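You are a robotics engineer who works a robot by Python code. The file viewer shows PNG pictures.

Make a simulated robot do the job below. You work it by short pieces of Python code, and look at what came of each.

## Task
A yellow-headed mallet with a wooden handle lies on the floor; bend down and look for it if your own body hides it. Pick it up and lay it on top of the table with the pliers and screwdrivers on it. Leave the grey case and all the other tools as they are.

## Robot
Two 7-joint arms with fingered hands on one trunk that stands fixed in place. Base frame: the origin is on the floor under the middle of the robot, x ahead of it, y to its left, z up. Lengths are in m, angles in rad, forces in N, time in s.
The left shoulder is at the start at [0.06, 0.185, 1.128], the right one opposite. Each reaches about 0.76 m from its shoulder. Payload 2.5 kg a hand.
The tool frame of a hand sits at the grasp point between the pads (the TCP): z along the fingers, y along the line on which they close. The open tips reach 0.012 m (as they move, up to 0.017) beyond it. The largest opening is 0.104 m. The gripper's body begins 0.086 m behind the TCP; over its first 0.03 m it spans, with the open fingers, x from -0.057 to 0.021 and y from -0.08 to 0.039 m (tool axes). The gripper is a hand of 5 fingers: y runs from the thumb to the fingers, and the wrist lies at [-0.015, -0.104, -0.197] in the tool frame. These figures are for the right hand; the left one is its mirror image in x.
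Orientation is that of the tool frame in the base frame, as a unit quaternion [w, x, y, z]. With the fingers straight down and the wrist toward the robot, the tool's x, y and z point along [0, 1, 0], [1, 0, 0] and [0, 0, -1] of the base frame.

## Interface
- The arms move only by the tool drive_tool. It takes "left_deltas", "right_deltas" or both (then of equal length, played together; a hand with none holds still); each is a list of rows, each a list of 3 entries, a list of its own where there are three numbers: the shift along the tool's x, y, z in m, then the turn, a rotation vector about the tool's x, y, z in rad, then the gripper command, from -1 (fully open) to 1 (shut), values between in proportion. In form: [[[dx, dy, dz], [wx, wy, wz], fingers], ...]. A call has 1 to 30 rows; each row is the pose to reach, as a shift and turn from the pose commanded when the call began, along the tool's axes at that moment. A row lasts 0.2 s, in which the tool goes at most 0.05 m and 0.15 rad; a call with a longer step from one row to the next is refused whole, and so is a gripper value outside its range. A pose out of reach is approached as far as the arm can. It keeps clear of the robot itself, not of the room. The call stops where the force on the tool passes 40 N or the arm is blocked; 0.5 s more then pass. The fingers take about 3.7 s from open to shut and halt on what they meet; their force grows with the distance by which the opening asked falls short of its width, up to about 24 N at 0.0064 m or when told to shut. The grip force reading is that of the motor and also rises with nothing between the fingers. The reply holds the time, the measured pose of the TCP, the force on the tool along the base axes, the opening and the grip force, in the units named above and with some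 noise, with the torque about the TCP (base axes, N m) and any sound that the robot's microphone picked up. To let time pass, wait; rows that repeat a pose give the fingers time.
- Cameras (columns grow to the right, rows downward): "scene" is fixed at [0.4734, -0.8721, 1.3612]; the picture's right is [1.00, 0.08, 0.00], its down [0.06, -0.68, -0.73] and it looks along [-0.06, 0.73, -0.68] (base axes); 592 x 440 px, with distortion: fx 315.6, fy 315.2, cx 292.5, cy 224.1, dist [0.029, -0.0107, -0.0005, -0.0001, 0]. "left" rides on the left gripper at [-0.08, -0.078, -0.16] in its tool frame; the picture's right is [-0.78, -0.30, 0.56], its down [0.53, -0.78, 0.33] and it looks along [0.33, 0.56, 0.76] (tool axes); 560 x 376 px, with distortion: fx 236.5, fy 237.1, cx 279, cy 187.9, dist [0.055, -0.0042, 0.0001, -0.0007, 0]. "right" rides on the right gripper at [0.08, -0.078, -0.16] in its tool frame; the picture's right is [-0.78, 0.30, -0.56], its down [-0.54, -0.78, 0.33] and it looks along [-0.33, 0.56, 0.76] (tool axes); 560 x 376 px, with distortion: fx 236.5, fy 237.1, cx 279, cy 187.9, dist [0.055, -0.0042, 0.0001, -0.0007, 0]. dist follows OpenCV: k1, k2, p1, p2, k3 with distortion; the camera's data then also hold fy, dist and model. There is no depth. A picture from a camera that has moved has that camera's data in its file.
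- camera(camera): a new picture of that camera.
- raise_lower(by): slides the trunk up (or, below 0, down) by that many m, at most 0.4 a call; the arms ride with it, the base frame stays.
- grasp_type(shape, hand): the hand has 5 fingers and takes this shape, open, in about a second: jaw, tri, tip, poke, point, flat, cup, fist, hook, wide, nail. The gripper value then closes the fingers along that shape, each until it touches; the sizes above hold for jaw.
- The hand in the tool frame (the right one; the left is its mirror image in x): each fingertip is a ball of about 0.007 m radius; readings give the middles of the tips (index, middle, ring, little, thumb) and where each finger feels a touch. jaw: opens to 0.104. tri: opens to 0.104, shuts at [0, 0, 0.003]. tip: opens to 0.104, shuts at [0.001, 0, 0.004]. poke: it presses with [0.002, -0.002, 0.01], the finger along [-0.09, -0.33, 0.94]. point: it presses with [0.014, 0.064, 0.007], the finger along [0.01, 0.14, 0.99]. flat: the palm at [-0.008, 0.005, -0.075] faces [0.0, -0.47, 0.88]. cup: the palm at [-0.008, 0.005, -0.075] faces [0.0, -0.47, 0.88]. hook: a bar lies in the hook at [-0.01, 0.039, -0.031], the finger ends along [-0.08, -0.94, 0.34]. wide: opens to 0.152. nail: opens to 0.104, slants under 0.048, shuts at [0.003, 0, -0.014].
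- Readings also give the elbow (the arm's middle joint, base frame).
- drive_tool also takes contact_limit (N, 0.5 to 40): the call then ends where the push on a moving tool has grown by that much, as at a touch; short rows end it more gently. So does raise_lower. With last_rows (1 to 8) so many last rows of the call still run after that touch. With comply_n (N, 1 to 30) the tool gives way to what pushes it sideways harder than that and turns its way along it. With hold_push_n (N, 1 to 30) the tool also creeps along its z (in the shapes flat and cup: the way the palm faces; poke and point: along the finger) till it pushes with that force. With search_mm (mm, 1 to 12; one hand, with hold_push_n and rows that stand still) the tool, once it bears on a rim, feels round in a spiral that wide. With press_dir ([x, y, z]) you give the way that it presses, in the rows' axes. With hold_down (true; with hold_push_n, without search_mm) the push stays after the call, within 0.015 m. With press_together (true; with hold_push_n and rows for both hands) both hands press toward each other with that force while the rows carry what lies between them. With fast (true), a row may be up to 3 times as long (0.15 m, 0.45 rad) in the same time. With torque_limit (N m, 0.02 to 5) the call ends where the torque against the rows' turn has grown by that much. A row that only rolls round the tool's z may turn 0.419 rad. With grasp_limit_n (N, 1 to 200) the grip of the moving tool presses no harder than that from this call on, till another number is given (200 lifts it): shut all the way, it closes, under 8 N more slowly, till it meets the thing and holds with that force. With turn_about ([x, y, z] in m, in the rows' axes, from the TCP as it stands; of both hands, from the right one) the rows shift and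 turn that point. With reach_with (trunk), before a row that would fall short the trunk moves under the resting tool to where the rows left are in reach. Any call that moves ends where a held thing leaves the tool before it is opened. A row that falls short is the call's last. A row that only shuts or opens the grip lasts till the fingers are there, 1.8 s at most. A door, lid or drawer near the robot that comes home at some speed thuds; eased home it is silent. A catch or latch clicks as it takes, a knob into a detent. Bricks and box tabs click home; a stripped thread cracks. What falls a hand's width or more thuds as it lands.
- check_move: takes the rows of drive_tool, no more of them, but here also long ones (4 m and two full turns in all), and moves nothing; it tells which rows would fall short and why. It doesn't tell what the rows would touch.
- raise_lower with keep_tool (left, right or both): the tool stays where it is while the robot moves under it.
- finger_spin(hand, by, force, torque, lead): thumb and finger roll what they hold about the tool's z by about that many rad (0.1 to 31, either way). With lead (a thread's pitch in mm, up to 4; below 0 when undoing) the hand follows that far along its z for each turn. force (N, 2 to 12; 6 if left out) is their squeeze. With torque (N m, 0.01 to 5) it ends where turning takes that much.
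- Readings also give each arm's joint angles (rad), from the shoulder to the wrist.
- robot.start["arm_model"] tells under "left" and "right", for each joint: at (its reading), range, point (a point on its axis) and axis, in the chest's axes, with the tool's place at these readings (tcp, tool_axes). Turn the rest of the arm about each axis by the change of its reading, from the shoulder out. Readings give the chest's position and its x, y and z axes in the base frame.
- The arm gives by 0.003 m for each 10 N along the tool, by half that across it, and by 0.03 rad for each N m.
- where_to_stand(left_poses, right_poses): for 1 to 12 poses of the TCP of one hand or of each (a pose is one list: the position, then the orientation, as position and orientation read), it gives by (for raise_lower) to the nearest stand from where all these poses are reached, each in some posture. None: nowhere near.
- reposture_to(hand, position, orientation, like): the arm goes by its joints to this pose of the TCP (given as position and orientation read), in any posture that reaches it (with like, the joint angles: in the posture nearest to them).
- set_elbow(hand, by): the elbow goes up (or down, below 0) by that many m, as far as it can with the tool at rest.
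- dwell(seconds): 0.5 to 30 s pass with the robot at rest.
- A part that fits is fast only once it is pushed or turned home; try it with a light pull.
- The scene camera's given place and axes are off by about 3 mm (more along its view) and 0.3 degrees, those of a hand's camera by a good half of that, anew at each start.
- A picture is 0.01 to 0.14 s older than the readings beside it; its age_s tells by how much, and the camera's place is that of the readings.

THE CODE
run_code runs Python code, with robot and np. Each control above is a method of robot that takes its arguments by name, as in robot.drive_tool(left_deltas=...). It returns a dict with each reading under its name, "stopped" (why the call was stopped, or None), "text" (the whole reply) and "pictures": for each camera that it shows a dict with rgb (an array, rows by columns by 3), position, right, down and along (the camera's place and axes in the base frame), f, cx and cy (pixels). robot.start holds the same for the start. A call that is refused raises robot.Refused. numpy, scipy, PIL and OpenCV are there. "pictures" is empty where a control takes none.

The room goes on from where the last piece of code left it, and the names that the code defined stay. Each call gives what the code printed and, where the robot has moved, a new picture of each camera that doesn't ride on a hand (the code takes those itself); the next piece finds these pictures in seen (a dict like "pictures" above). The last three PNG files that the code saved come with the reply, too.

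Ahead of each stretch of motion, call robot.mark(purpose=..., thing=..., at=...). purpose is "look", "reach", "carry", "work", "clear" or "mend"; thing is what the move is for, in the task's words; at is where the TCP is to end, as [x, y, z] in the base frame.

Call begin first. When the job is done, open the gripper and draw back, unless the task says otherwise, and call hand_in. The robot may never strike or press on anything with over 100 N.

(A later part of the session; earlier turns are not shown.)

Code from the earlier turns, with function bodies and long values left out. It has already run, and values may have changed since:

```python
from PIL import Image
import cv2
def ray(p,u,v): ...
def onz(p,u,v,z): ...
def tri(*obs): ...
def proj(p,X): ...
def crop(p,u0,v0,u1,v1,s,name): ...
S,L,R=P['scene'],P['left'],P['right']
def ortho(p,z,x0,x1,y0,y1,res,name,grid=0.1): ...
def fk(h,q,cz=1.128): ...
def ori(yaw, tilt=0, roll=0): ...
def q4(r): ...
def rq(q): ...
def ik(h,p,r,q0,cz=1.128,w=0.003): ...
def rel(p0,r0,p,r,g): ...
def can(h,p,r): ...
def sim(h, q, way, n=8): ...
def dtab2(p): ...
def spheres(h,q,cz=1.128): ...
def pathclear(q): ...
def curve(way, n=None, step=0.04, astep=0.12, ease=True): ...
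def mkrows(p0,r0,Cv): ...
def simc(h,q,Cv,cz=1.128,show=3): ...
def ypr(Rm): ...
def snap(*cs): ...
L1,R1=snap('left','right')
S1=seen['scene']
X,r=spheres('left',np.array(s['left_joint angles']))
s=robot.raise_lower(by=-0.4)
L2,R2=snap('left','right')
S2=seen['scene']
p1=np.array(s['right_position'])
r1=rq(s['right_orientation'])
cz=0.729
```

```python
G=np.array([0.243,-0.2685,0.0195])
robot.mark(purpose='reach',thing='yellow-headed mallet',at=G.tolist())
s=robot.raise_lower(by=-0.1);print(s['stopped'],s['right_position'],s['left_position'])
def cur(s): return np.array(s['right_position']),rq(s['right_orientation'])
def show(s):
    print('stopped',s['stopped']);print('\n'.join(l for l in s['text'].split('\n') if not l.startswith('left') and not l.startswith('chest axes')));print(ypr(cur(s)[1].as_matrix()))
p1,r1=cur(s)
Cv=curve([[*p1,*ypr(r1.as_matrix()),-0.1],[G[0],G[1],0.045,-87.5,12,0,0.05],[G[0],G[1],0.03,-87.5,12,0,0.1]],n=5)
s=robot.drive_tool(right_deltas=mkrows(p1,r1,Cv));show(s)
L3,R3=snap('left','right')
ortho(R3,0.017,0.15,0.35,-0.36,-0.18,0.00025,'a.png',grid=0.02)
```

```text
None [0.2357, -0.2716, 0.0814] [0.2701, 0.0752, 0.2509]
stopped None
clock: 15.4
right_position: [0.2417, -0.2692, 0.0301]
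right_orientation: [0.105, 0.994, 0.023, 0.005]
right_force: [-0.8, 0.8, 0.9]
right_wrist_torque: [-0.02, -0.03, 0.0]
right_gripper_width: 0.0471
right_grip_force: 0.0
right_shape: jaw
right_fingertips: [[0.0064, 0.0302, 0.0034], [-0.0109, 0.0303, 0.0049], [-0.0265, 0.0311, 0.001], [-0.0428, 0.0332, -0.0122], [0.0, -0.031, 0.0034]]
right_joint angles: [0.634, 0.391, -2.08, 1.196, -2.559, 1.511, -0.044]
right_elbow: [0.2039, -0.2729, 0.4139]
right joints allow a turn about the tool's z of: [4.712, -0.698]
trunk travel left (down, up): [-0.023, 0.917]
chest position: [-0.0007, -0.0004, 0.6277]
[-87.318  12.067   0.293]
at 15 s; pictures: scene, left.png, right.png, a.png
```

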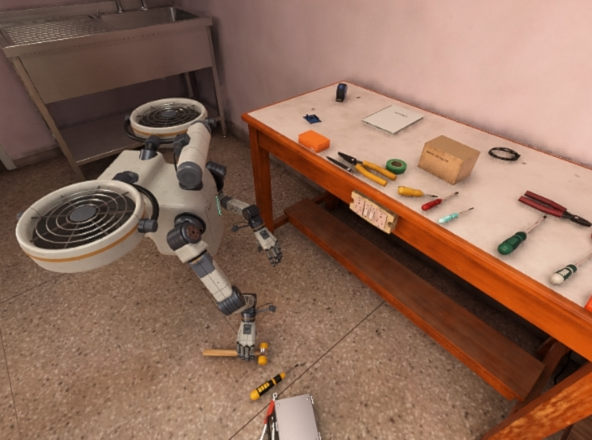

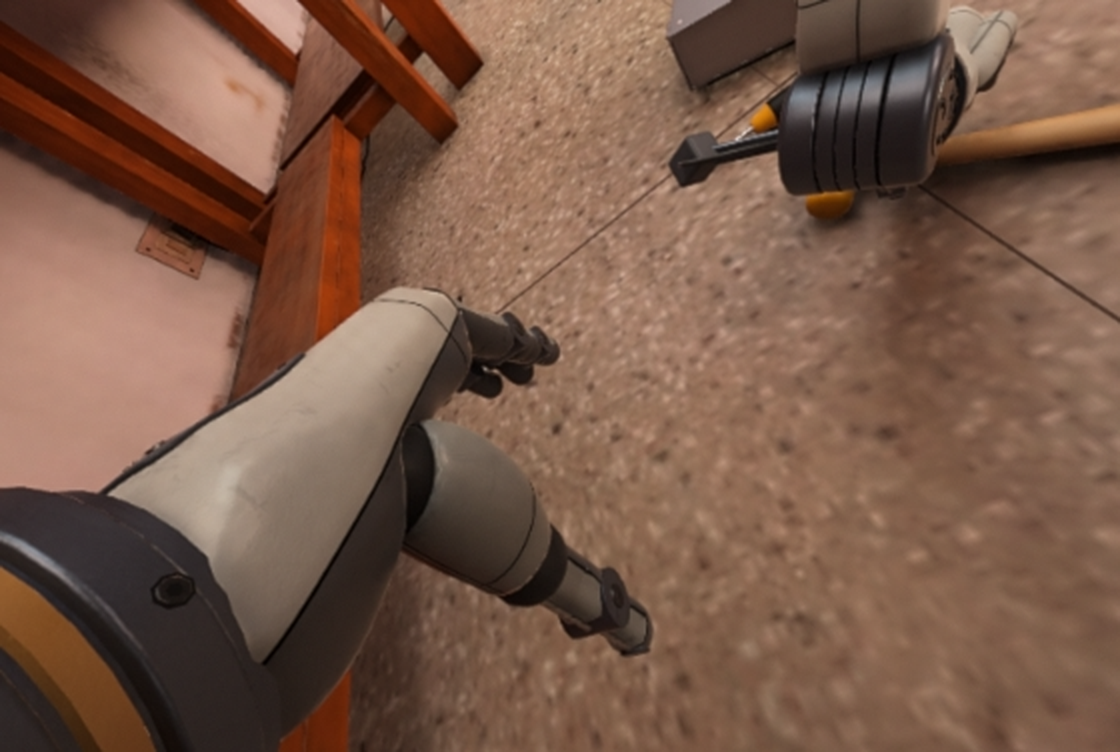

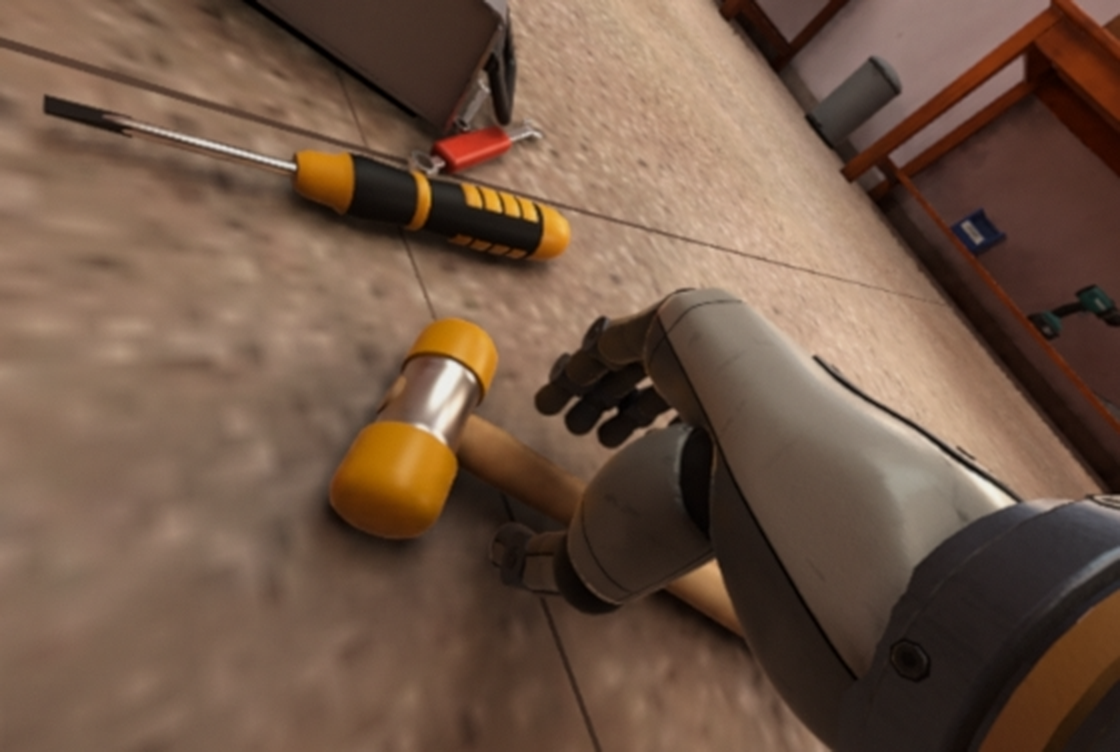

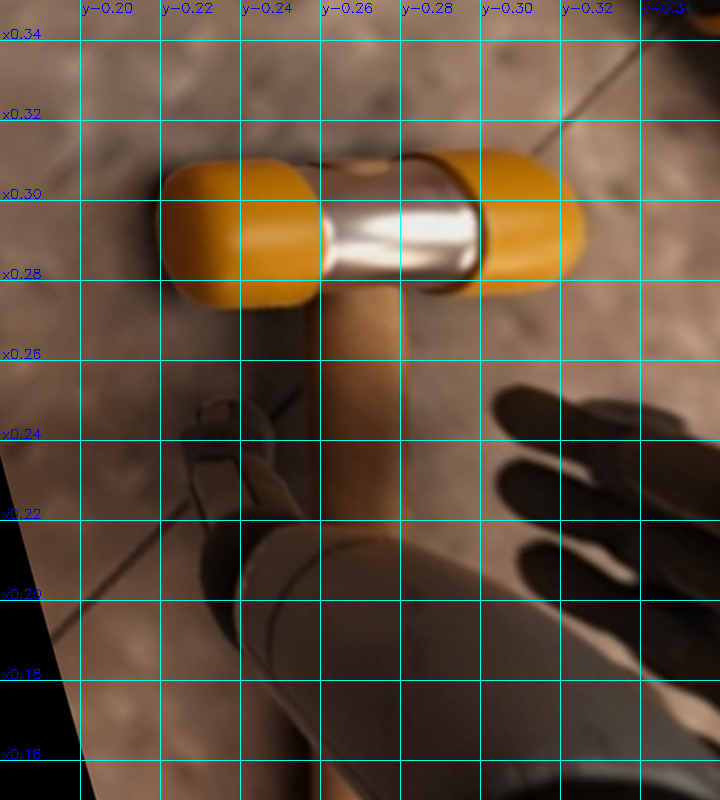

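```python
p1,r1=cur(s);rg=ori(-87.5,12)
robot.mark(purpose='reach',thing='yellow-headed mallet',at=[0.243,-0.269,0.0165])
rows=[rel(p1,r1,[0.243,-0.269,z],rg,g) for z,g in ((0.025,0.18),(0.0205,0.26),(0.0168,0.33))]
s=robot.drive_tool(right_deltas=rows,contact_limit=4);show(s)
s=robot.drive_tool(right_deltas=[[[0,0,0],[0,0,0],1]]);show(s)
R4,=snap('right')
```

```text
stopped stopped in row 3 (right hand): the force on the tool changed by as much as was asked; the commanded pose now lies on the row's line, as far along as the tool got
clock: 16.8
right_position: [0.242, -0.2689, 0.0178]
right_orientation: [0.106, 0.994, 0.019, 0.002]
right_force: [-0.2, -1.7, 2.6]
right_wrist_torque: [-0.01, -0.01, -0.04]
right_gripper_width: 0.0333
right_grip_force: 0.1
right_shape: jaw
right_fingertips: [[0.0058, 0.0248, 0.0044], [-0.011, 0.024, 0.0039], [-0.0269, 0.025, 0.0003], [-0.0434, 0.027, -0.0117], [0.0003, -0.023, 0.0026]]
right_touch: [-, -, -, -, [0.0041, -0.0264, 0.0118]]
right_joint angles: [0.606, 0.353, -2.075, 1.094, -2.546, 1.466, -0.07]
right_elbow: [0.2011, -0.2606, 0.4085]
right joints allow a turn about the tool's z of: [4.712, -0.698]
trunk travel left (down, up): [-0.024, 0.916]
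chest position: [-0.0007, -0.0003, 0.6277]
stopped in row 3 (right hand): the force on the tool changed by as much as was asked; the commanded pose now lies on the row's line, as far along as the tool got
[-87.81   12.174  -0.003]
stopped None
clock: 18.7
right_position: [0.2436, -0.2692, 0.0168]
right_orientation: [0.105, 0.994, 0.02, 0.001]
right_force: [-0.2, 0.2, 0.0]
right_mean force: [-0.05, -0.34, 1.12]
right_wrist_torque: [-0.04, 0.01, 0.03]
right_gripper_width: 0.0188
right_grip_force: 23.9
right_shape: jaw
right_fingertips: [[0.0061, 0.0178, 0.0032], [-0.0108, 0.0181, 0.0023], [-0.0276, 0.0168, 0.0005], [-0.0425, 0.0147, -0.0123], [0.0015, -0.012, 0.0015]]
right_touch: [[0.0062, 0.0143, 0.0017], [-0.0107, 0.0128, 0.0019], [-0.0274, 0.0116, 0.0], -, [0.0005, -0.0073, 0.0009]]
right_joint angles: [0.602, 0.347, -2.075, 1.086, -2.546, 1.463, -0.072]
right_elbow: [0.1988, -0.2617, 0.4106]
right joints allow a turn about the tool's z of: [4.712, -0.698]
trunk travel left (down, up): [-0.024, 0.916]
chest position: [-0.0007, -0.0004, 0.6276]
[-87.708  12.057  -0.127]
at 19 s; pictures: scene, right.png
```

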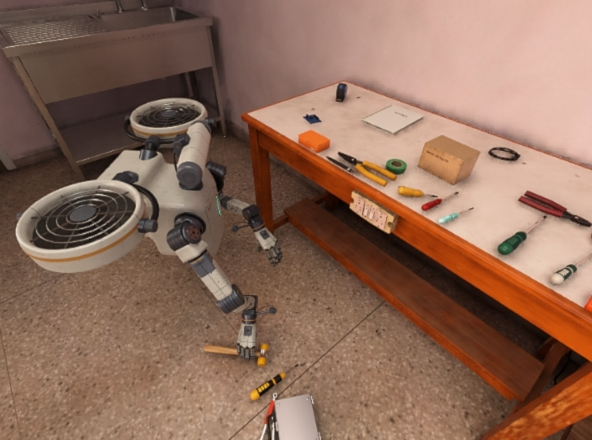

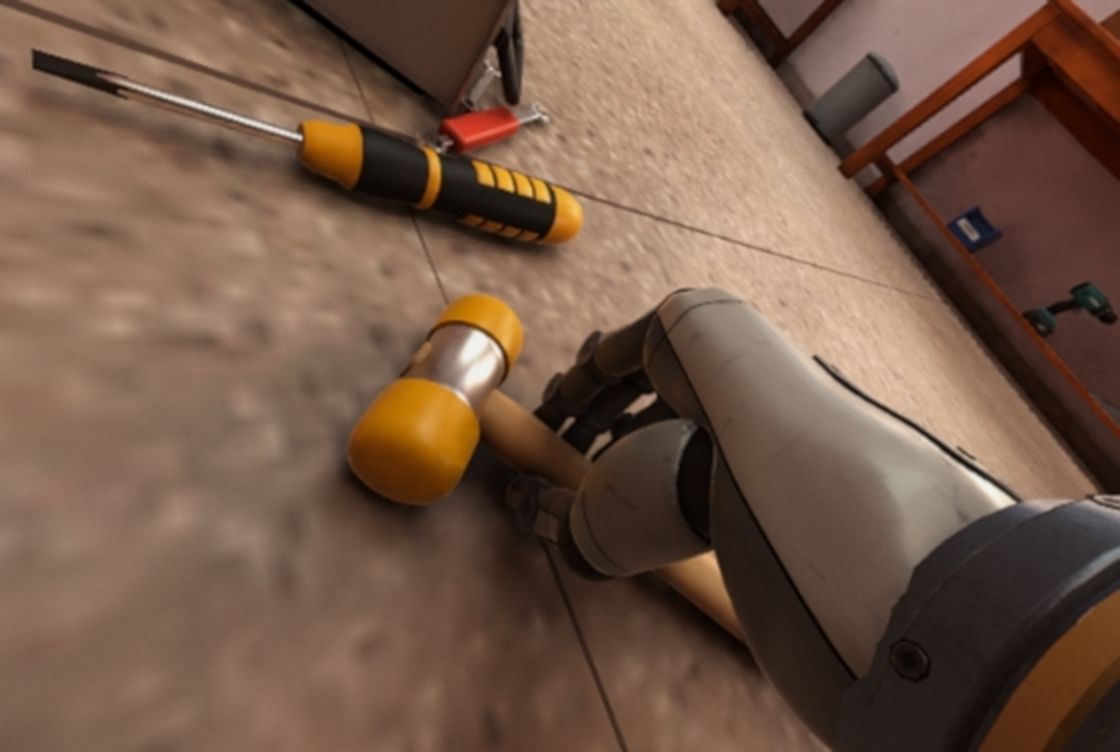

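```python
p1,r1=cur(s)
robot.mark(purpose='carry',thing='yellow-headed mallet',at=[0.25,-0.269,0.075])
rows=[rel(p1,r1,[x,-0.269,z],r1,1) for x,z in ((0.2435,0.023),(0.2435,0.035),(0.245,0.05),(0.248,0.065),(0.25,0.075))]
s=robot.drive_tool(right_deltas=rows);show(s)
L5,R5=snap('left','right')
```

```text
stopped None
clock: 20.4
right_position: [0.2483, -0.2693, 0.075]
right_orientation: [0.106, 0.994, 0.018, -0.001]
right_force: [-1.0, 0.2, -3.1]
right_wrist_torque: [-0.04, 0.08, 0.01]
right_gripper_width: 0.0183
right_grip_force: 23.8
right_shape: jaw
right_fingertips: [[0.0061, 0.0178, 0.0032], [-0.0107, 0.017, 0.0046], [-0.0268, 0.0172, 0.0008], [-0.0425, 0.0147, -0.0123], [0.0013, -0.0124, 0.0018]]
right_touch: [[0.0065, 0.0134, 0.0018], [-0.0104, 0.013, 0.0014], [-0.0274, 0.0118, -0.0009], -, [0.001, -0.007, 0.0006]]
right_joint angles: [0.74, 0.503, -2.072, 1.454, -2.531, 1.642, -0.03]
right_elbow: [0.2204, -0.3004, 0.4439]
right joints allow a turn about the tool's z of: [4.538, -0.698]
trunk travel left (down, up): [-0.024, 0.916]
chest position: [-0.0007, -0.0005, 0.6276]
[-87.961  12.168  -0.333]
at 20 s; pictures: scene, left.png, right.png
```

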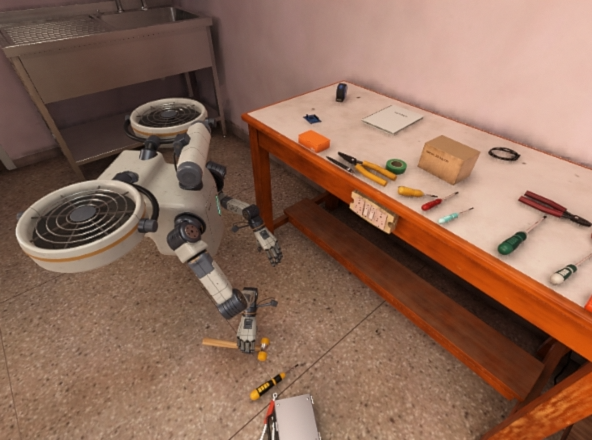

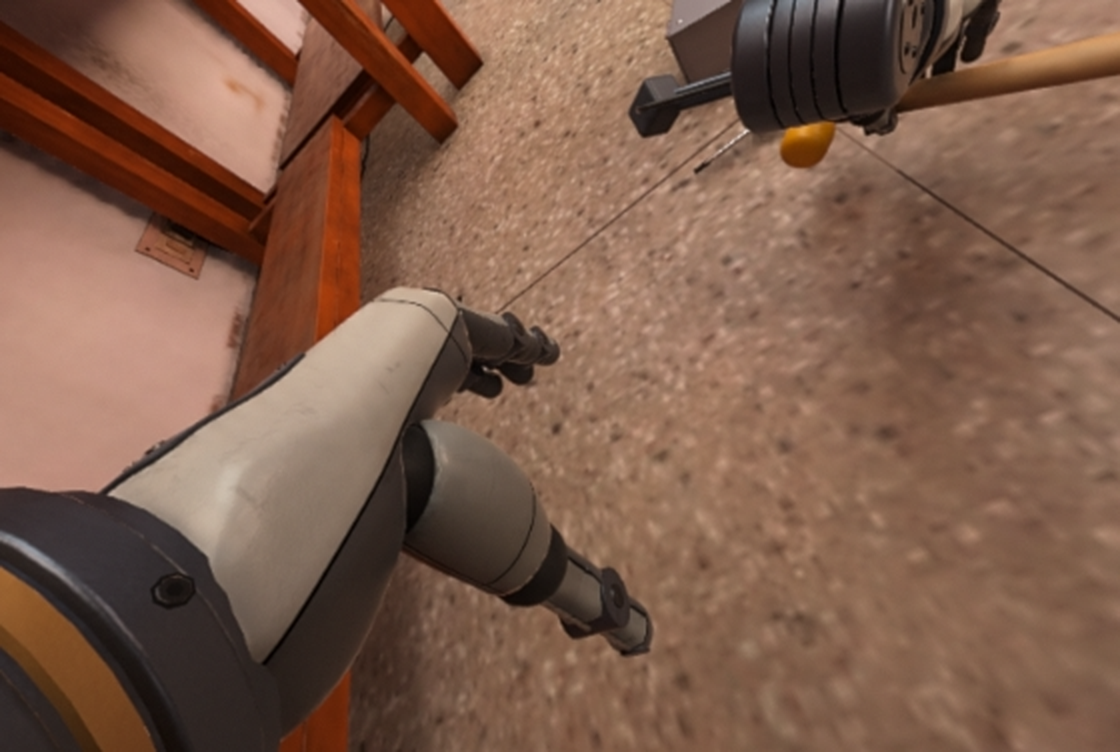

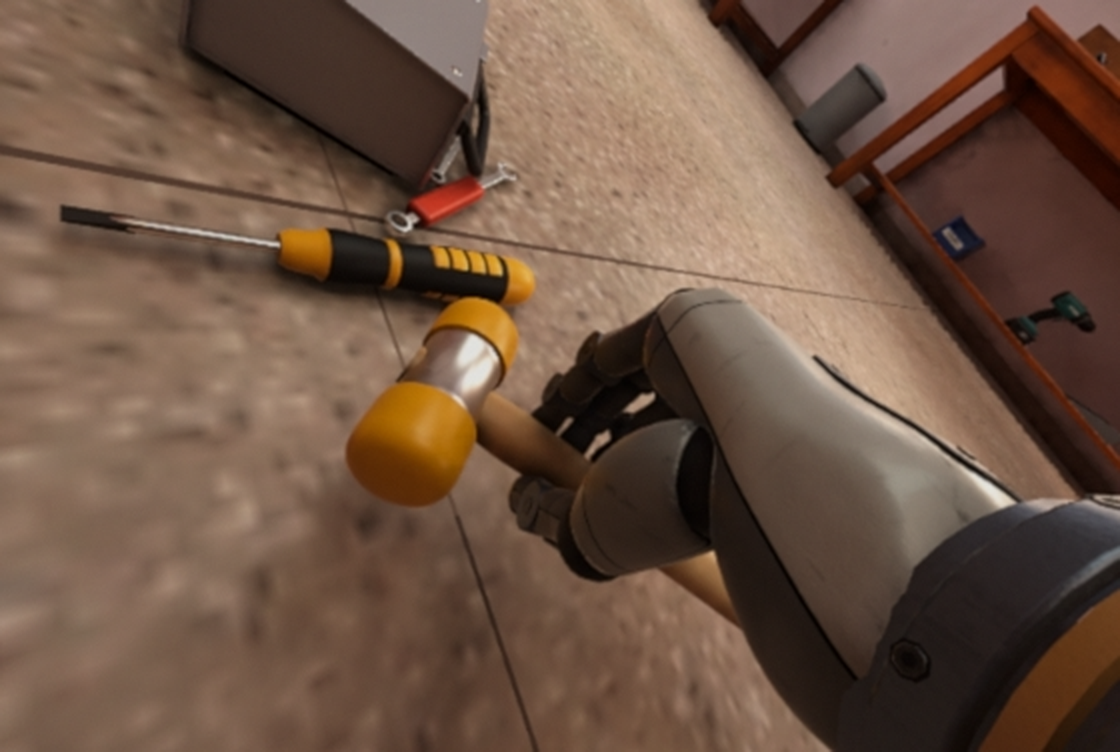

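```python
p1,r1=cur(s);cz=0.6276
def carry(p1,r1,tgt,yaw,t,dz=0,n=29):
    o=np.array([0,0,dz])
    return curve([[*p1,*ypr(r1.as_matrix()),1],[*(o+[0.365,-0.285,0.58]),-70,12,0,1],[*(o+[0.44,-0.27,0.76]),-35,12,0,1],[*(o+[0.475,-0.15,0.895]),0,12,0,1],[*(o+[0.525,0.07,0.905]),30,12,0,1],[*tgt,0.87+dz,yaw,t,0,1]],n=n)
for up in (0.36,0.38,0.4):
    dz=-up
    rows=mkrows(p1,r1,carry(p1,r1,[0.555,0.232],50,13,dz))+[rel(p1,r1,[0.555,0.232,0.808+dz],ori(50,13),1)]
    print(up,robot.check_move(right_deltas=rows)['text'].split('\n')[0])
robot.mark(purpose='carry',thing='yellow-headed mallet',at=[0.25,-0.269,0.455])
s=robot.raise_lower(by=0.38);show(s)
L6,R6=snap('left','right')
```

```text
0.36 every row is in reach
0.38 every row is in reach
0.4 every row is in reach
stopped None
clock: 25.4
right_position: [0.2486, -0.2702, 0.4537]
right_orientation: [0.106, 0.994, 0.019, 0.0]
right_force: [0.1, -0.1, -3.7]
right_wrist_torque: [-0.02, 0.03, -0.03]
right_gripper_width: 0.0182
right_grip_force: 24.0
right_shape: jaw
right_fingertips: [[0.0067, 0.0179, 0.003], [-0.0104, 0.0175, 0.0026], [-0.0273, 0.0179, -0.0003], [-0.0425, 0.0147, -0.0123], [-0.0005, -0.013, 0.0021]]
right_touch: [[0.0068, 0.0126, 0.0026], [-0.0102, 0.0116, 0.0022], [-0.0267, 0.0129, -0.0016], -, [0.0002, -0.0077, 0.0007]]
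right_joint angles: [0.733, 0.499, -2.066, 1.447, -2.536, 1.642, -0.033]
right_elbow: [0.2177, -0.2971, 0.8215]
trunk travel left (down, up): [-0.404, 0.536]
chest position: [0.0001, 0.0003, 1.0093]
[-87.834  12.17   -0.231]
at 25 s; pictures: scene, left.png, right.png
```

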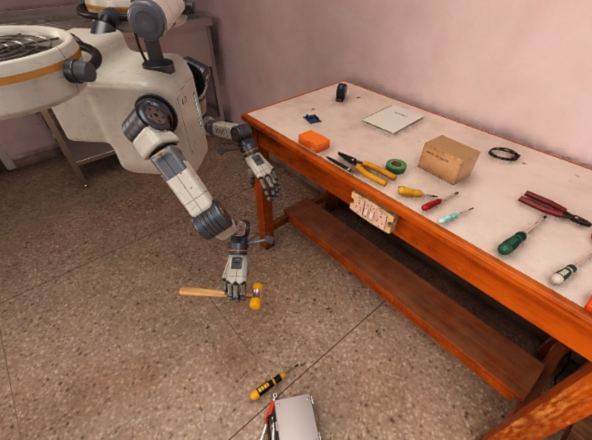

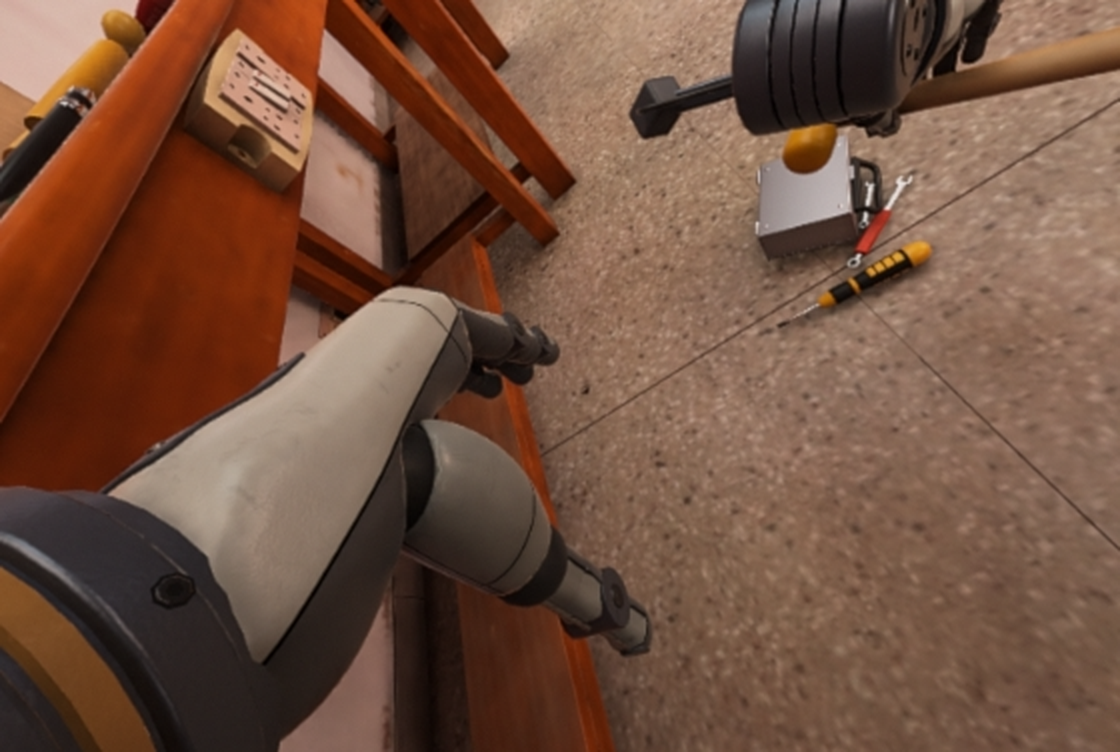

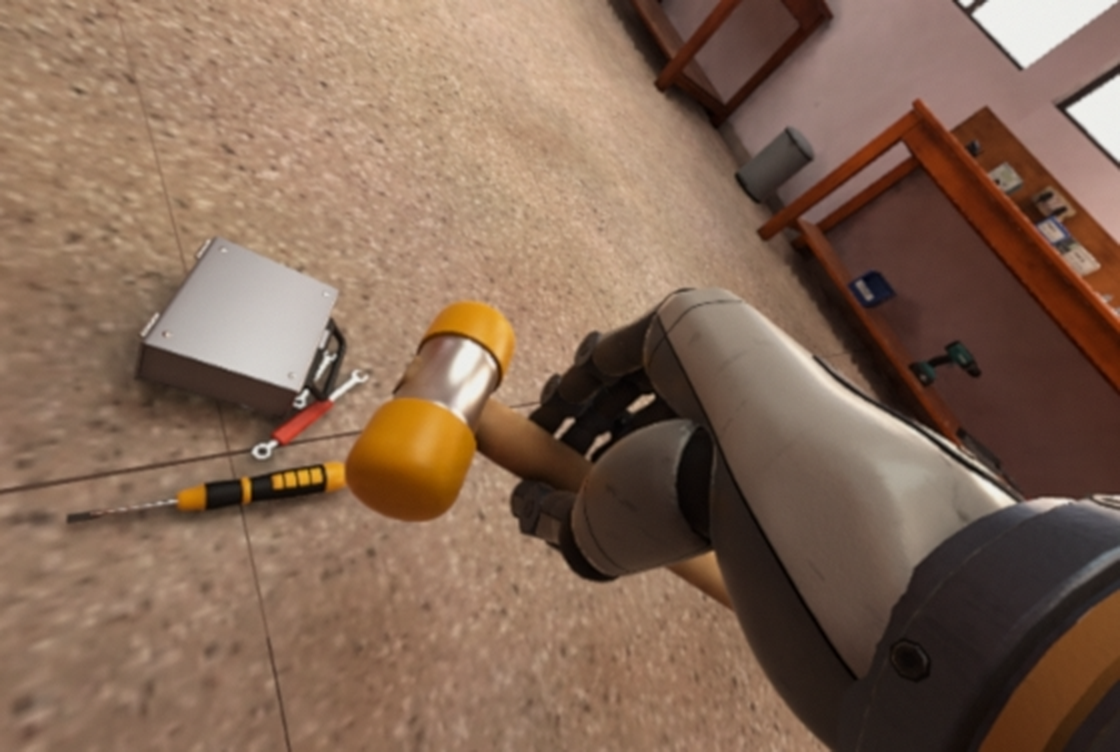

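```python
S6=seen['scene']
ims=[Image.fromarray((255*(p['rgb']/255)**0.6).astype('u1')).crop((160,135,390,325)).resize((690,570),Image.BICUBIC) for p in (R4,R6)]
W=Image.new('RGB',(1380,570));[W.paste(im,(690*i,0)) for i,im in enumerate(ims)];W.save('a.png')
crop(S6,170,260,290,320,10,'b.png')
def yel(p,box):
    h=cv2.cvtColor(p['rgb'],cv2.COLOR_RGB2HSV);m=((h[...,0]>=13)&(h[...,0]<26)&(h[...,1]>190)&(h[...,2]>60)).astype('u1')
    M=np.zeros_like(m);M[box[1]:box[3],box[0]:box[2]]=1
    n,l,stt,c=cv2.connectedComponentsWithStats(m*M)
    return [(c[i].round(1),stt[i,4]) for i in range(1,n) if stt[i,4]>15]
for p in (R4,R5,R6): print(yel(p,(172,135,270,270)))
print(yel(S6,(245,275,270,315)),yel(L6,(380,55,430,95)),yel(L5,(380,55,430,95)))
p1,r1=cur(s)
print(p1)
for z in (0.45,0.46,0.47,0.48): print(z,onz(S6,179,291,z),onz(L6,555,27,z))
```

```text
[(array([237.5, 156.8]), np.int32(431)), (array([255.9, 173.1]), np.int32(90)), (array([208.6, 219.1]), np.int32(2623))]
[(array([196.4, 138.5]), np.int32(54)), (array([240.7, 154.2]), np.int32(689)), (array([253.8, 175. ]), np.int32(86)), (array([206.2, 221.3]), np.int32(2679))]
[(array([232.9, 161.3]), np.int32(479)), (array([251.8, 179.9]), np.int32(58)), (array([205.4, 229.3]), np.int32(2627))]
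[(array([258.2, 285.5]), np.int32(45)), (array([254.8, 302.2]), np.int32(109))] [(array([404.9,  72.6]), np.int32(383))] [(array([403.5,  71.1]), np.int32(372))]
[ 0.249 -0.27   0.454]
0.45 [ 0.033 -0.272  0.45 ] [ 0.143 -0.277  0.45 ]
0.46 [ 0.038 -0.279  0.46 ] [ 0.143 -0.266  0.46 ]
0.47 [ 0.043 -0.285  0.47 ] [ 0.144 -0.255  0.47 ]
0.48 [ 0.047 -0.292  0.48 ] [ 0.144 -0.244  0.48 ]
at 25 s; pictures: a.png, b.png
```

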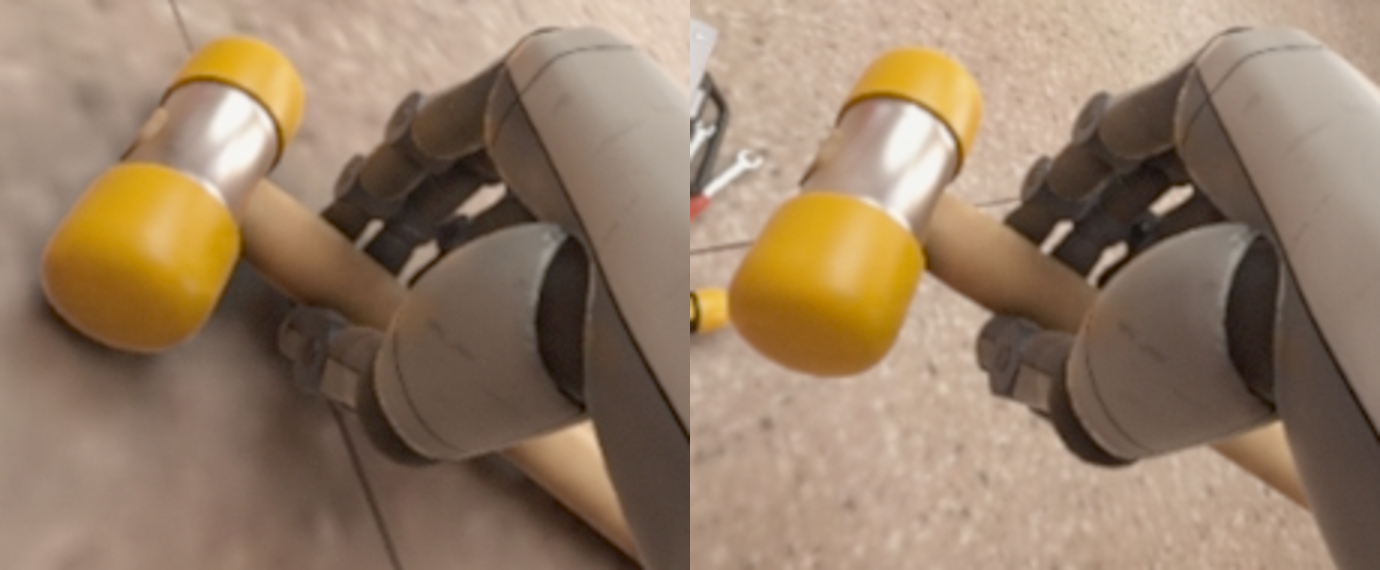

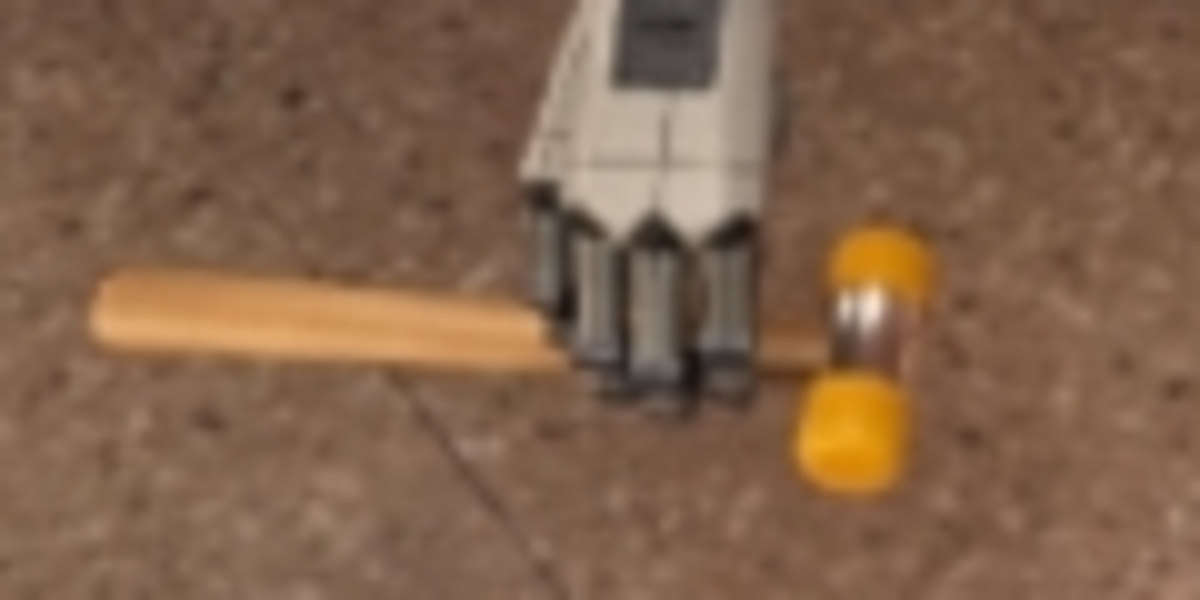

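```python
p1,r1=cur(s)
Cv=curve([[*p1,*ypr(r1.as_matrix()),1],[0.365,-0.285,0.58,-70,12,0,1],[0.44,-0.27,0.76,-35,12,0,1],[0.475,-0.15,0.89,0,12,0,1],[0.525,0.07,0.905,30,12,0,1],[0.555,0.228,0.865,50,13,0,1]],n=30)
Mp=r1.inv().apply(np.array([[0.05,0.045,0],[0.05,-0.045,0],[-0.21,0,0],[-0.1,0,0]]))
m=[]
for c in Cv:
    X=c[:3]+ori(*c[3:6]).apply(Mp);m.append((np.hypot(np.maximum(dtab2(X),0),np.maximum(X[:,2]-0.825,0))-0.018).min())
print(np.array(m));simc('right',np.array(s['right_joint angles']),Cv,1.009,show=6)
rows=mkrows(p1,r1,Cv);c=robot.check_move(right_deltas=rows)['text'];print(c)
if c.startswith('every') and min(m)>0.02:
    robot.mark(purpose='carry',thing='yellow-headed mallet',at=[0.555,0.228,0.865])
    s=robot.drive_tool(right_deltas=rows);show(s)
    R7,=snap('right')
    ortho(R7,0.797,0.35,0.85,-0.05,0.45,0.0006,'a.png',grid=0.05)
```

```text
[0.285 0.273 0.262 0.251 0.24  0.23  0.221 0.212 0.203 0.196 0.19  0.174 0.158 0.137 0.114 0.096 0.081 0.067 0.057 0.057 0.06  0.061 0.061 0.061 0.058 0.053
 0.046 0.039 0.03  0.021]
[  0.268  -0.274   0.47  -85.953  12.135  -0.183] [ 0.792  0.535 -2.069  1.503 -2.536  1.659 -0.078] 0.000 [ 0.225 -0.308  0.833]
[  0.372  -0.285   0.593 -67.865  12.      0.   ] [ 1.202  0.752 -2.107  1.87  -2.584  1.709 -0.458] 0.000 [ 0.251 -0.357  0.924]
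[  0.446  -0.263   0.783 -29.897  12.      0.   ] [ 1.79   1.129 -2.059  2.265 -2.547  1.447 -1.305] 0.000 [ 0.19  -0.422  1.028]
[ 0.489 -0.095  0.897  9.198 12.     0.   ] [ 1.993  0.824 -1.827  2.092 -2.109  1.132 -1.856] 0.000 [ 0.242 -0.37   1.085]
[ 0.532  0.106  0.902 34.654 12.073  0.   ] [ 1.863  0.226 -1.726  1.484 -1.899  0.861 -2.267] 0.000 [ 0.317 -0.226  1.083]
[ 0.555  0.228  0.865 50.    13.     0.   ] [ 1.647 -0.233 -1.607  0.778 -1.64   0.724 -2.933] 0.000 [ 0.317 -0.103  1.028]
min clear 0.014494581173951093
every row is in reach
right fingertips at the last pose, as now bent (base frame): [[0.56, 0.245, 0.869], [0.573, 0.234, 0.869], [0.585, 0.224, 0.873], [0.594, 0.209, 0.883], [0.545, 0.218, 0.864]]
stopped None
clock: 32.0
right_position: [0.5531, 0.2279, 0.8691]
right_orientation: [0.041, 0.339, 0.934, 0.109]
right_force: [0.1, 0.1, -2.5]
right_wrist_torque: [-0.07, -0.05, 0.01]
right_gripper_width: 0.0181
right_grip_force: 24.2
right_shape: jaw
right_fingertips: [[0.0067, 0.0179, 0.003], [-0.0104, 0.0175, 0.0026], [-0.0266, 0.0173, -0.0003], [-0.0425, 0.0147, -0.0123], [0.0011, -0.0135, 0.0014]]
right_touch: [[0.0061, 0.0135, 0.0026], [-0.0112, 0.0124, 0.0014], [-0.0271, 0.0123, -0.0011], -, [0.0006, -0.0079, 0.0011]]
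right_joint angles: [1.651, -0.215, -1.599, 0.815, -1.667, 0.728, -2.906]
right_elbow: [0.3161, -0.1075, 1.0267]
right joints allow a turn about the tool's z of: [0.698, 0.0]
trunk travel left (down, up): [-0.404, 0.536]
chest position: [0.0002, 0.0006, 1.0089]
[50.085 13.369 -0.154]
at 32 s; pictures: scene, right.png, a.png
```

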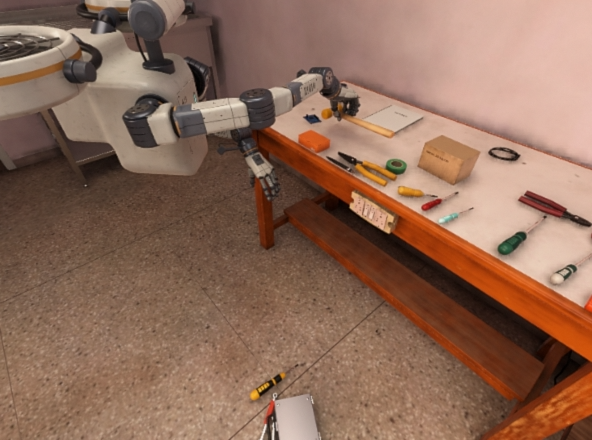

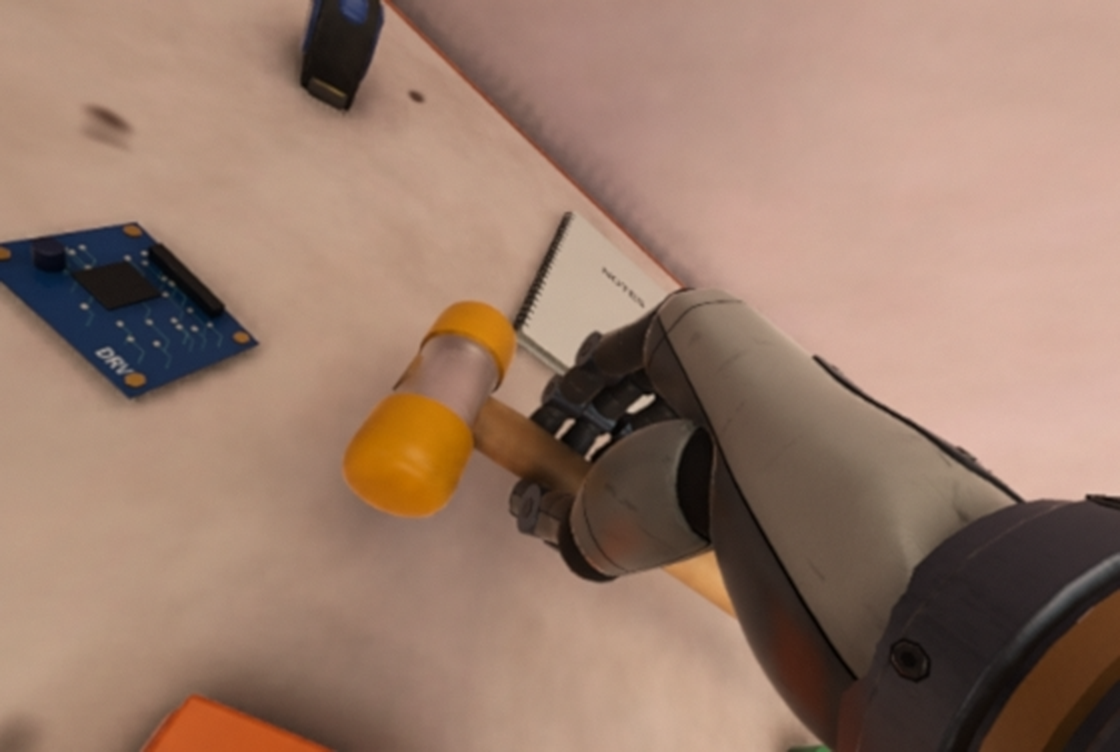

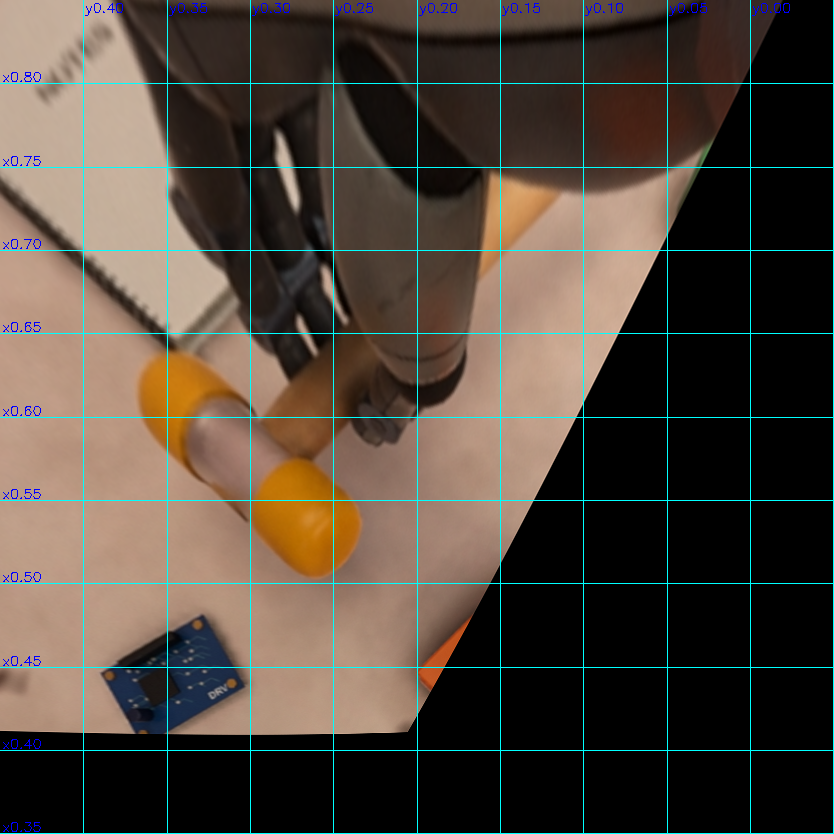

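```python
print('handle end',onz(seen['scene'],393,135,0.875))
p1,r1=cur(s)
robot.mark(purpose='carry',thing='yellow-headed mallet',at=[0.554,0.228,0.816])
rows=[rel(p1,r1,[p1[0],p1[1],z],r1,1) for z in (0.858,0.847,0.838,0.833,0.83,0.827,0.824,0.822,0.82,0.818,0.816,0.814,0.812,0.81)]
s=robot.drive_tool(right_deltas=rows,contact_limit=3);show(s)
R8,=snap('right')
Sx=robot.camera(camera='scene')['pictures']['scene'];crop(Sx,280,70,430,190,7,'a.png')
```

```text
handle end [0.716 0.085 0.875]
stopped stopped in row 14 (right hand): the force on the tool changed by as much as was asked; the commanded pose now lies on the row's line, as far along as the tool got
clock: 36.4
right_position: [0.552, 0.2276, 0.81]
right_orientation: [0.037, 0.339, 0.934, 0.107]
right_force: [-0.6, -0.8, -2.1]
right_wrist_torque: [0.0, -0.01, 0.01]
right_gripper_width: 0.0176
right_grip_force: 23.7
right_shape: jaw
right_fingertips: [[0.0067, 0.0179, 0.003], [-0.0104, 0.0166, 0.0023], [-0.0282, 0.0173, -0.0005], [-0.0425, 0.0147, -0.0123], [0.0, -0.0124, 0.0025]]
right_touch: [[0.0054, 0.0131, 0.0021], [-0.0106, 0.0129, 0.0015], [-0.0276, 0.0122, -0.0017], -, [-0.0002, -0.0094, 0.0015]]
right_joint angles: [1.539, -0.227, -1.66, 0.792, -1.719, 0.632, -2.896]
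right_elbow: [0.319, -0.1075, 0.9987]
right joints allow a turn about the tool's z of: [0.698, 0.0]
trunk travel left (down, up): [-0.404, 0.536]
chest position: [0.0001, 0.0004, 1.0089]
stopped in row 14 (right hand): the force on the tool changed by as much as was asked; the commanded pose now lies on the row's line, as far along as the tool got
[50.125 12.999  0.197]
at 36 s; pictures: scene, right.png, a.png
```

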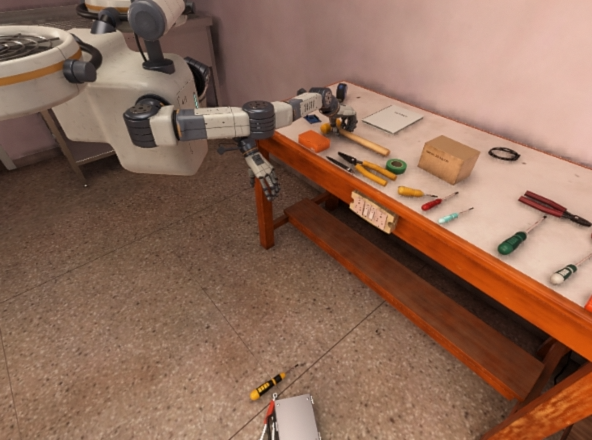

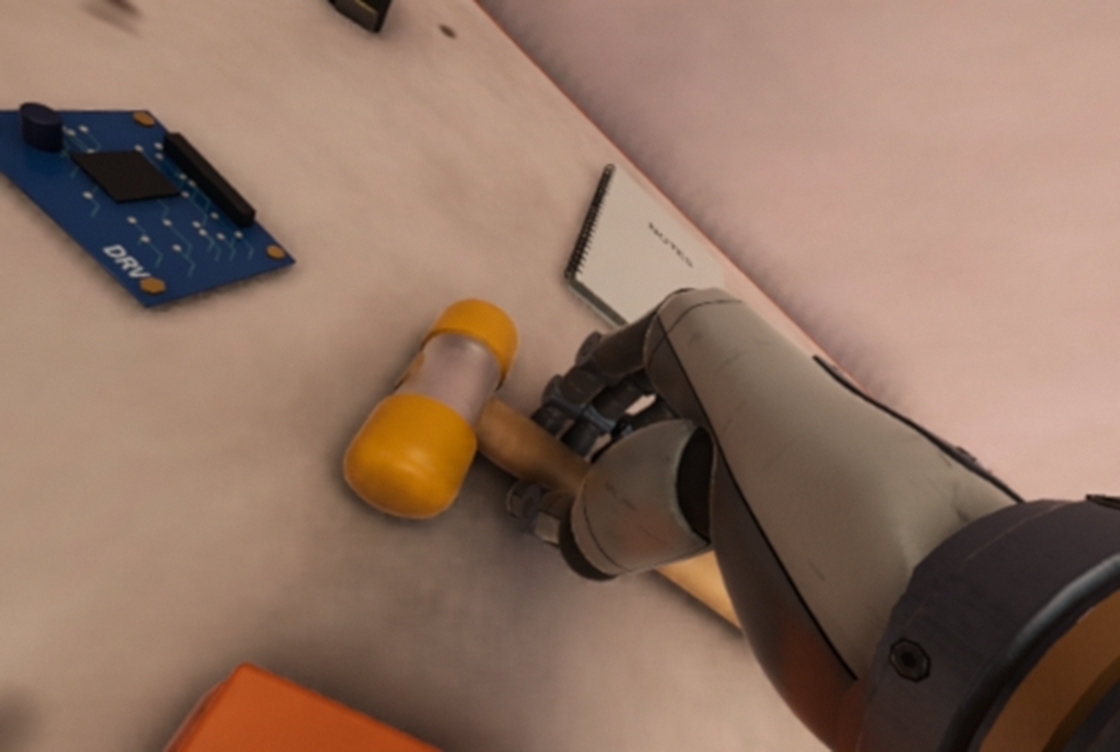

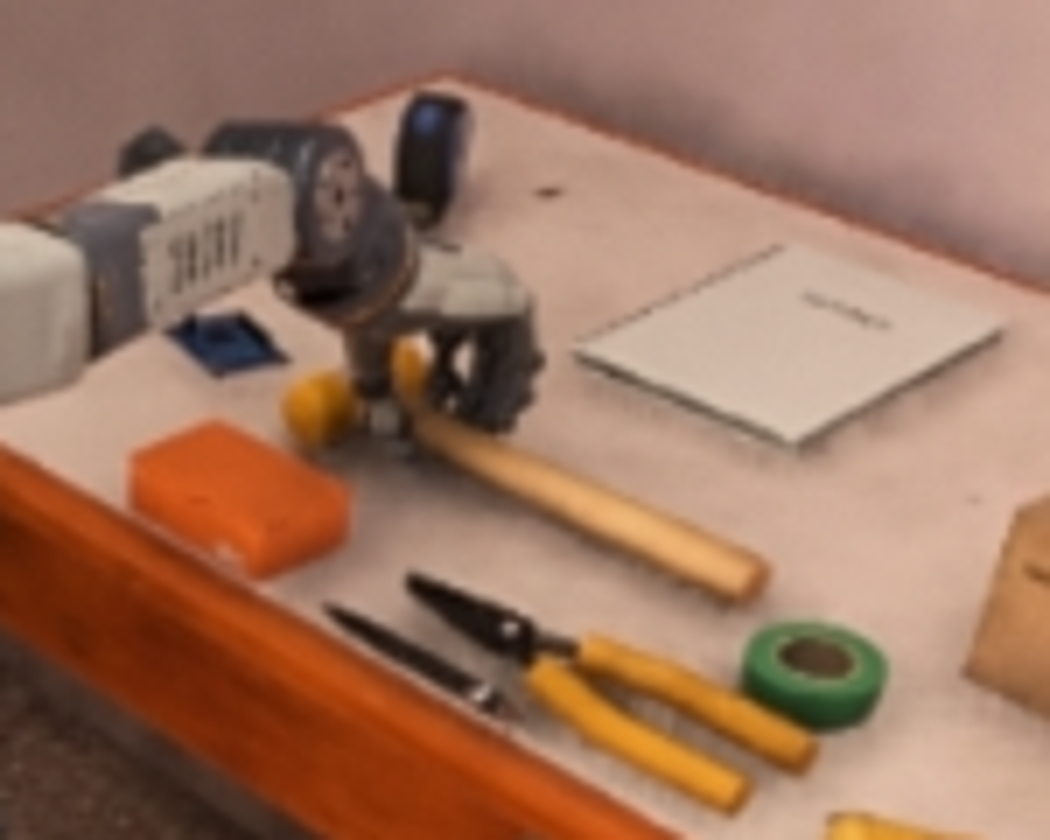

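```python
print('pcb a',tri((R7,129,171.5),(R8,147.5,131),(L,264,320)))
print('pcb b',tri((R7,66,199),(R8,73.5,153.5),(L,285,348)))
print('spot',tri((R7,208,48),(R8,224,15.5),(Sx,280+547/7-0.5,70+191/7-0.5)))
print('spot2',tri((R7,53,60),(S1,*proj(S1,[0.449,0.453,0.795])[0])))
print('stain',tri((L,431.7,45.2),(R,162.2,65.2)))
```

```text
pcb a (array([0.482, 0.329, 0.796]), [0.0006, 0.0007, 0.001])
pcb b (array([0.44 , 0.305, 0.794]), [0.0005, 0.0007, 0.0008])
spot (array([0.648, 0.6  , 0.792]), [0.0024, 0.0001, 0.0023])
spot2 (array([0.446, 0.456, 0.792]), [0.0034, 0.0034])
stain (array([ 0.722, -0.083,  0.801]), [0.0006, 0.0006])
at 36 s; pictures: none, as the robot has not moved
```

```python
p1,r1=cur(s)
robot.mark(purpose='clear',thing='yellow-headed mallet',at=[0.49,-0.03,0.95])
s=robot.drive_tool(right_deltas=[rel(p1,r1,p1+[0,0,dz],r1,g) for dz,g in ((0,0.55),(0,0.45),(0,0.35),(0.001,0.25),(0.003,0.15))]);show(s)
if s['stopped'] is None and s['right_gripper_width']>0.035:
    p1,r1=cur(s)
    Cv=curve([[*p1,*ypr(r1.as_matrix()),0.15],[p1[0],p1[1],0.855,50,13,0,0.1],[0.54,0.17,0.92,43,13,0,-0.3],[0.49,-0.03,0.95,20,10,0,-1]],n=15)
    rows=mkrows(p1,r1,Cv);c=robot.check_move(right_deltas=rows)['text'];print(c)
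    if c.startswith('every'):
        s=robot.drive_tool(right_deltas=rows);show(s)
R9,=snap('right')
Sx=robot.camera(camera='scene')['pictures']['scene'];crop(Sx,280,70,430,190,7,'a.png')
```

```text
stopped None
clock: 38.7
right_position: [0.5531, 0.2284, 0.8149]
right_orientation: [0.037, 0.339, 0.934, 0.108]
right_force: [1.2, 0.2, 4.4]
right_wrist_torque: [-0.09, 0.06, -0.03]
right_gripper_width: 0.0467
right_grip_force: 0.1
right_shape: jaw
right_fingertips: [[0.0059, 0.0284, 0.0039], [-0.0105, 0.0288, 0.0039], [-0.0278, 0.0284, 0.0005], [-0.0434, 0.0308, -0.0121], [-0.0001, -0.0346, 0.0033]]
right_touch: [-, -, -, -, [0.004, -0.0381, 0.011]]
right_joint angles: [1.548, -0.229, -1.655, 0.792, -1.714, 0.639, -2.896]
right_elbow: [0.3173, -0.1031, 0.9991]
right joints allow a turn about the tool's z of: [0.698, 0.0]
trunk travel left (down, up): [-0.404, 0.536]
chest position: [-0.0002, 0.0004, 1.0089]
[50.13  13.106  0.235]
every row is in reach
right fingertips at the last pose, as now bent (base frame): [[0.515, -0.015, 0.95], [0.521, -0.031, 0.95], [0.526, -0.047, 0.953], [0.531, -0.061, 0.966], [0.459, -0.042, 0.939]]
stopped None
clock: 42.2
right_position: [0.489, -0.0305, 0.9484]
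right_orientation: [0.05, 0.569, 0.817, 0.073]
right_force: [0.1, -0.6, 0.7]
right_wrist_torque: [-0.02, 0.01, -0.02]
right_gripper_width: 0.0964
right_grip_force: 0.1
right_shape: jaw
right_fingertips: [[0.0057, 0.0591, 0.0026], [-0.0107, 0.0587, 0.0037], [-0.0284, 0.0595, 0.0006], [-0.0431, 0.0574, -0.0191], [0.0003, -0.0593, 0.0019]]
right_joint angles: [2.009, 0.654, -1.663, 1.908, -1.868, 1.134, -2.108]
right_elbow: [0.2669, -0.3345, 1.1062]
right joints allow a turn about the tool's z of: [2.443, -0.524]
trunk travel left (down, up): [-0.404, 0.536]
chest position: [0.0, 0.0004, 1.0089]
[20.296 10.157  0.079]
at 43 s; pictures: scene, right.png, a.png
```

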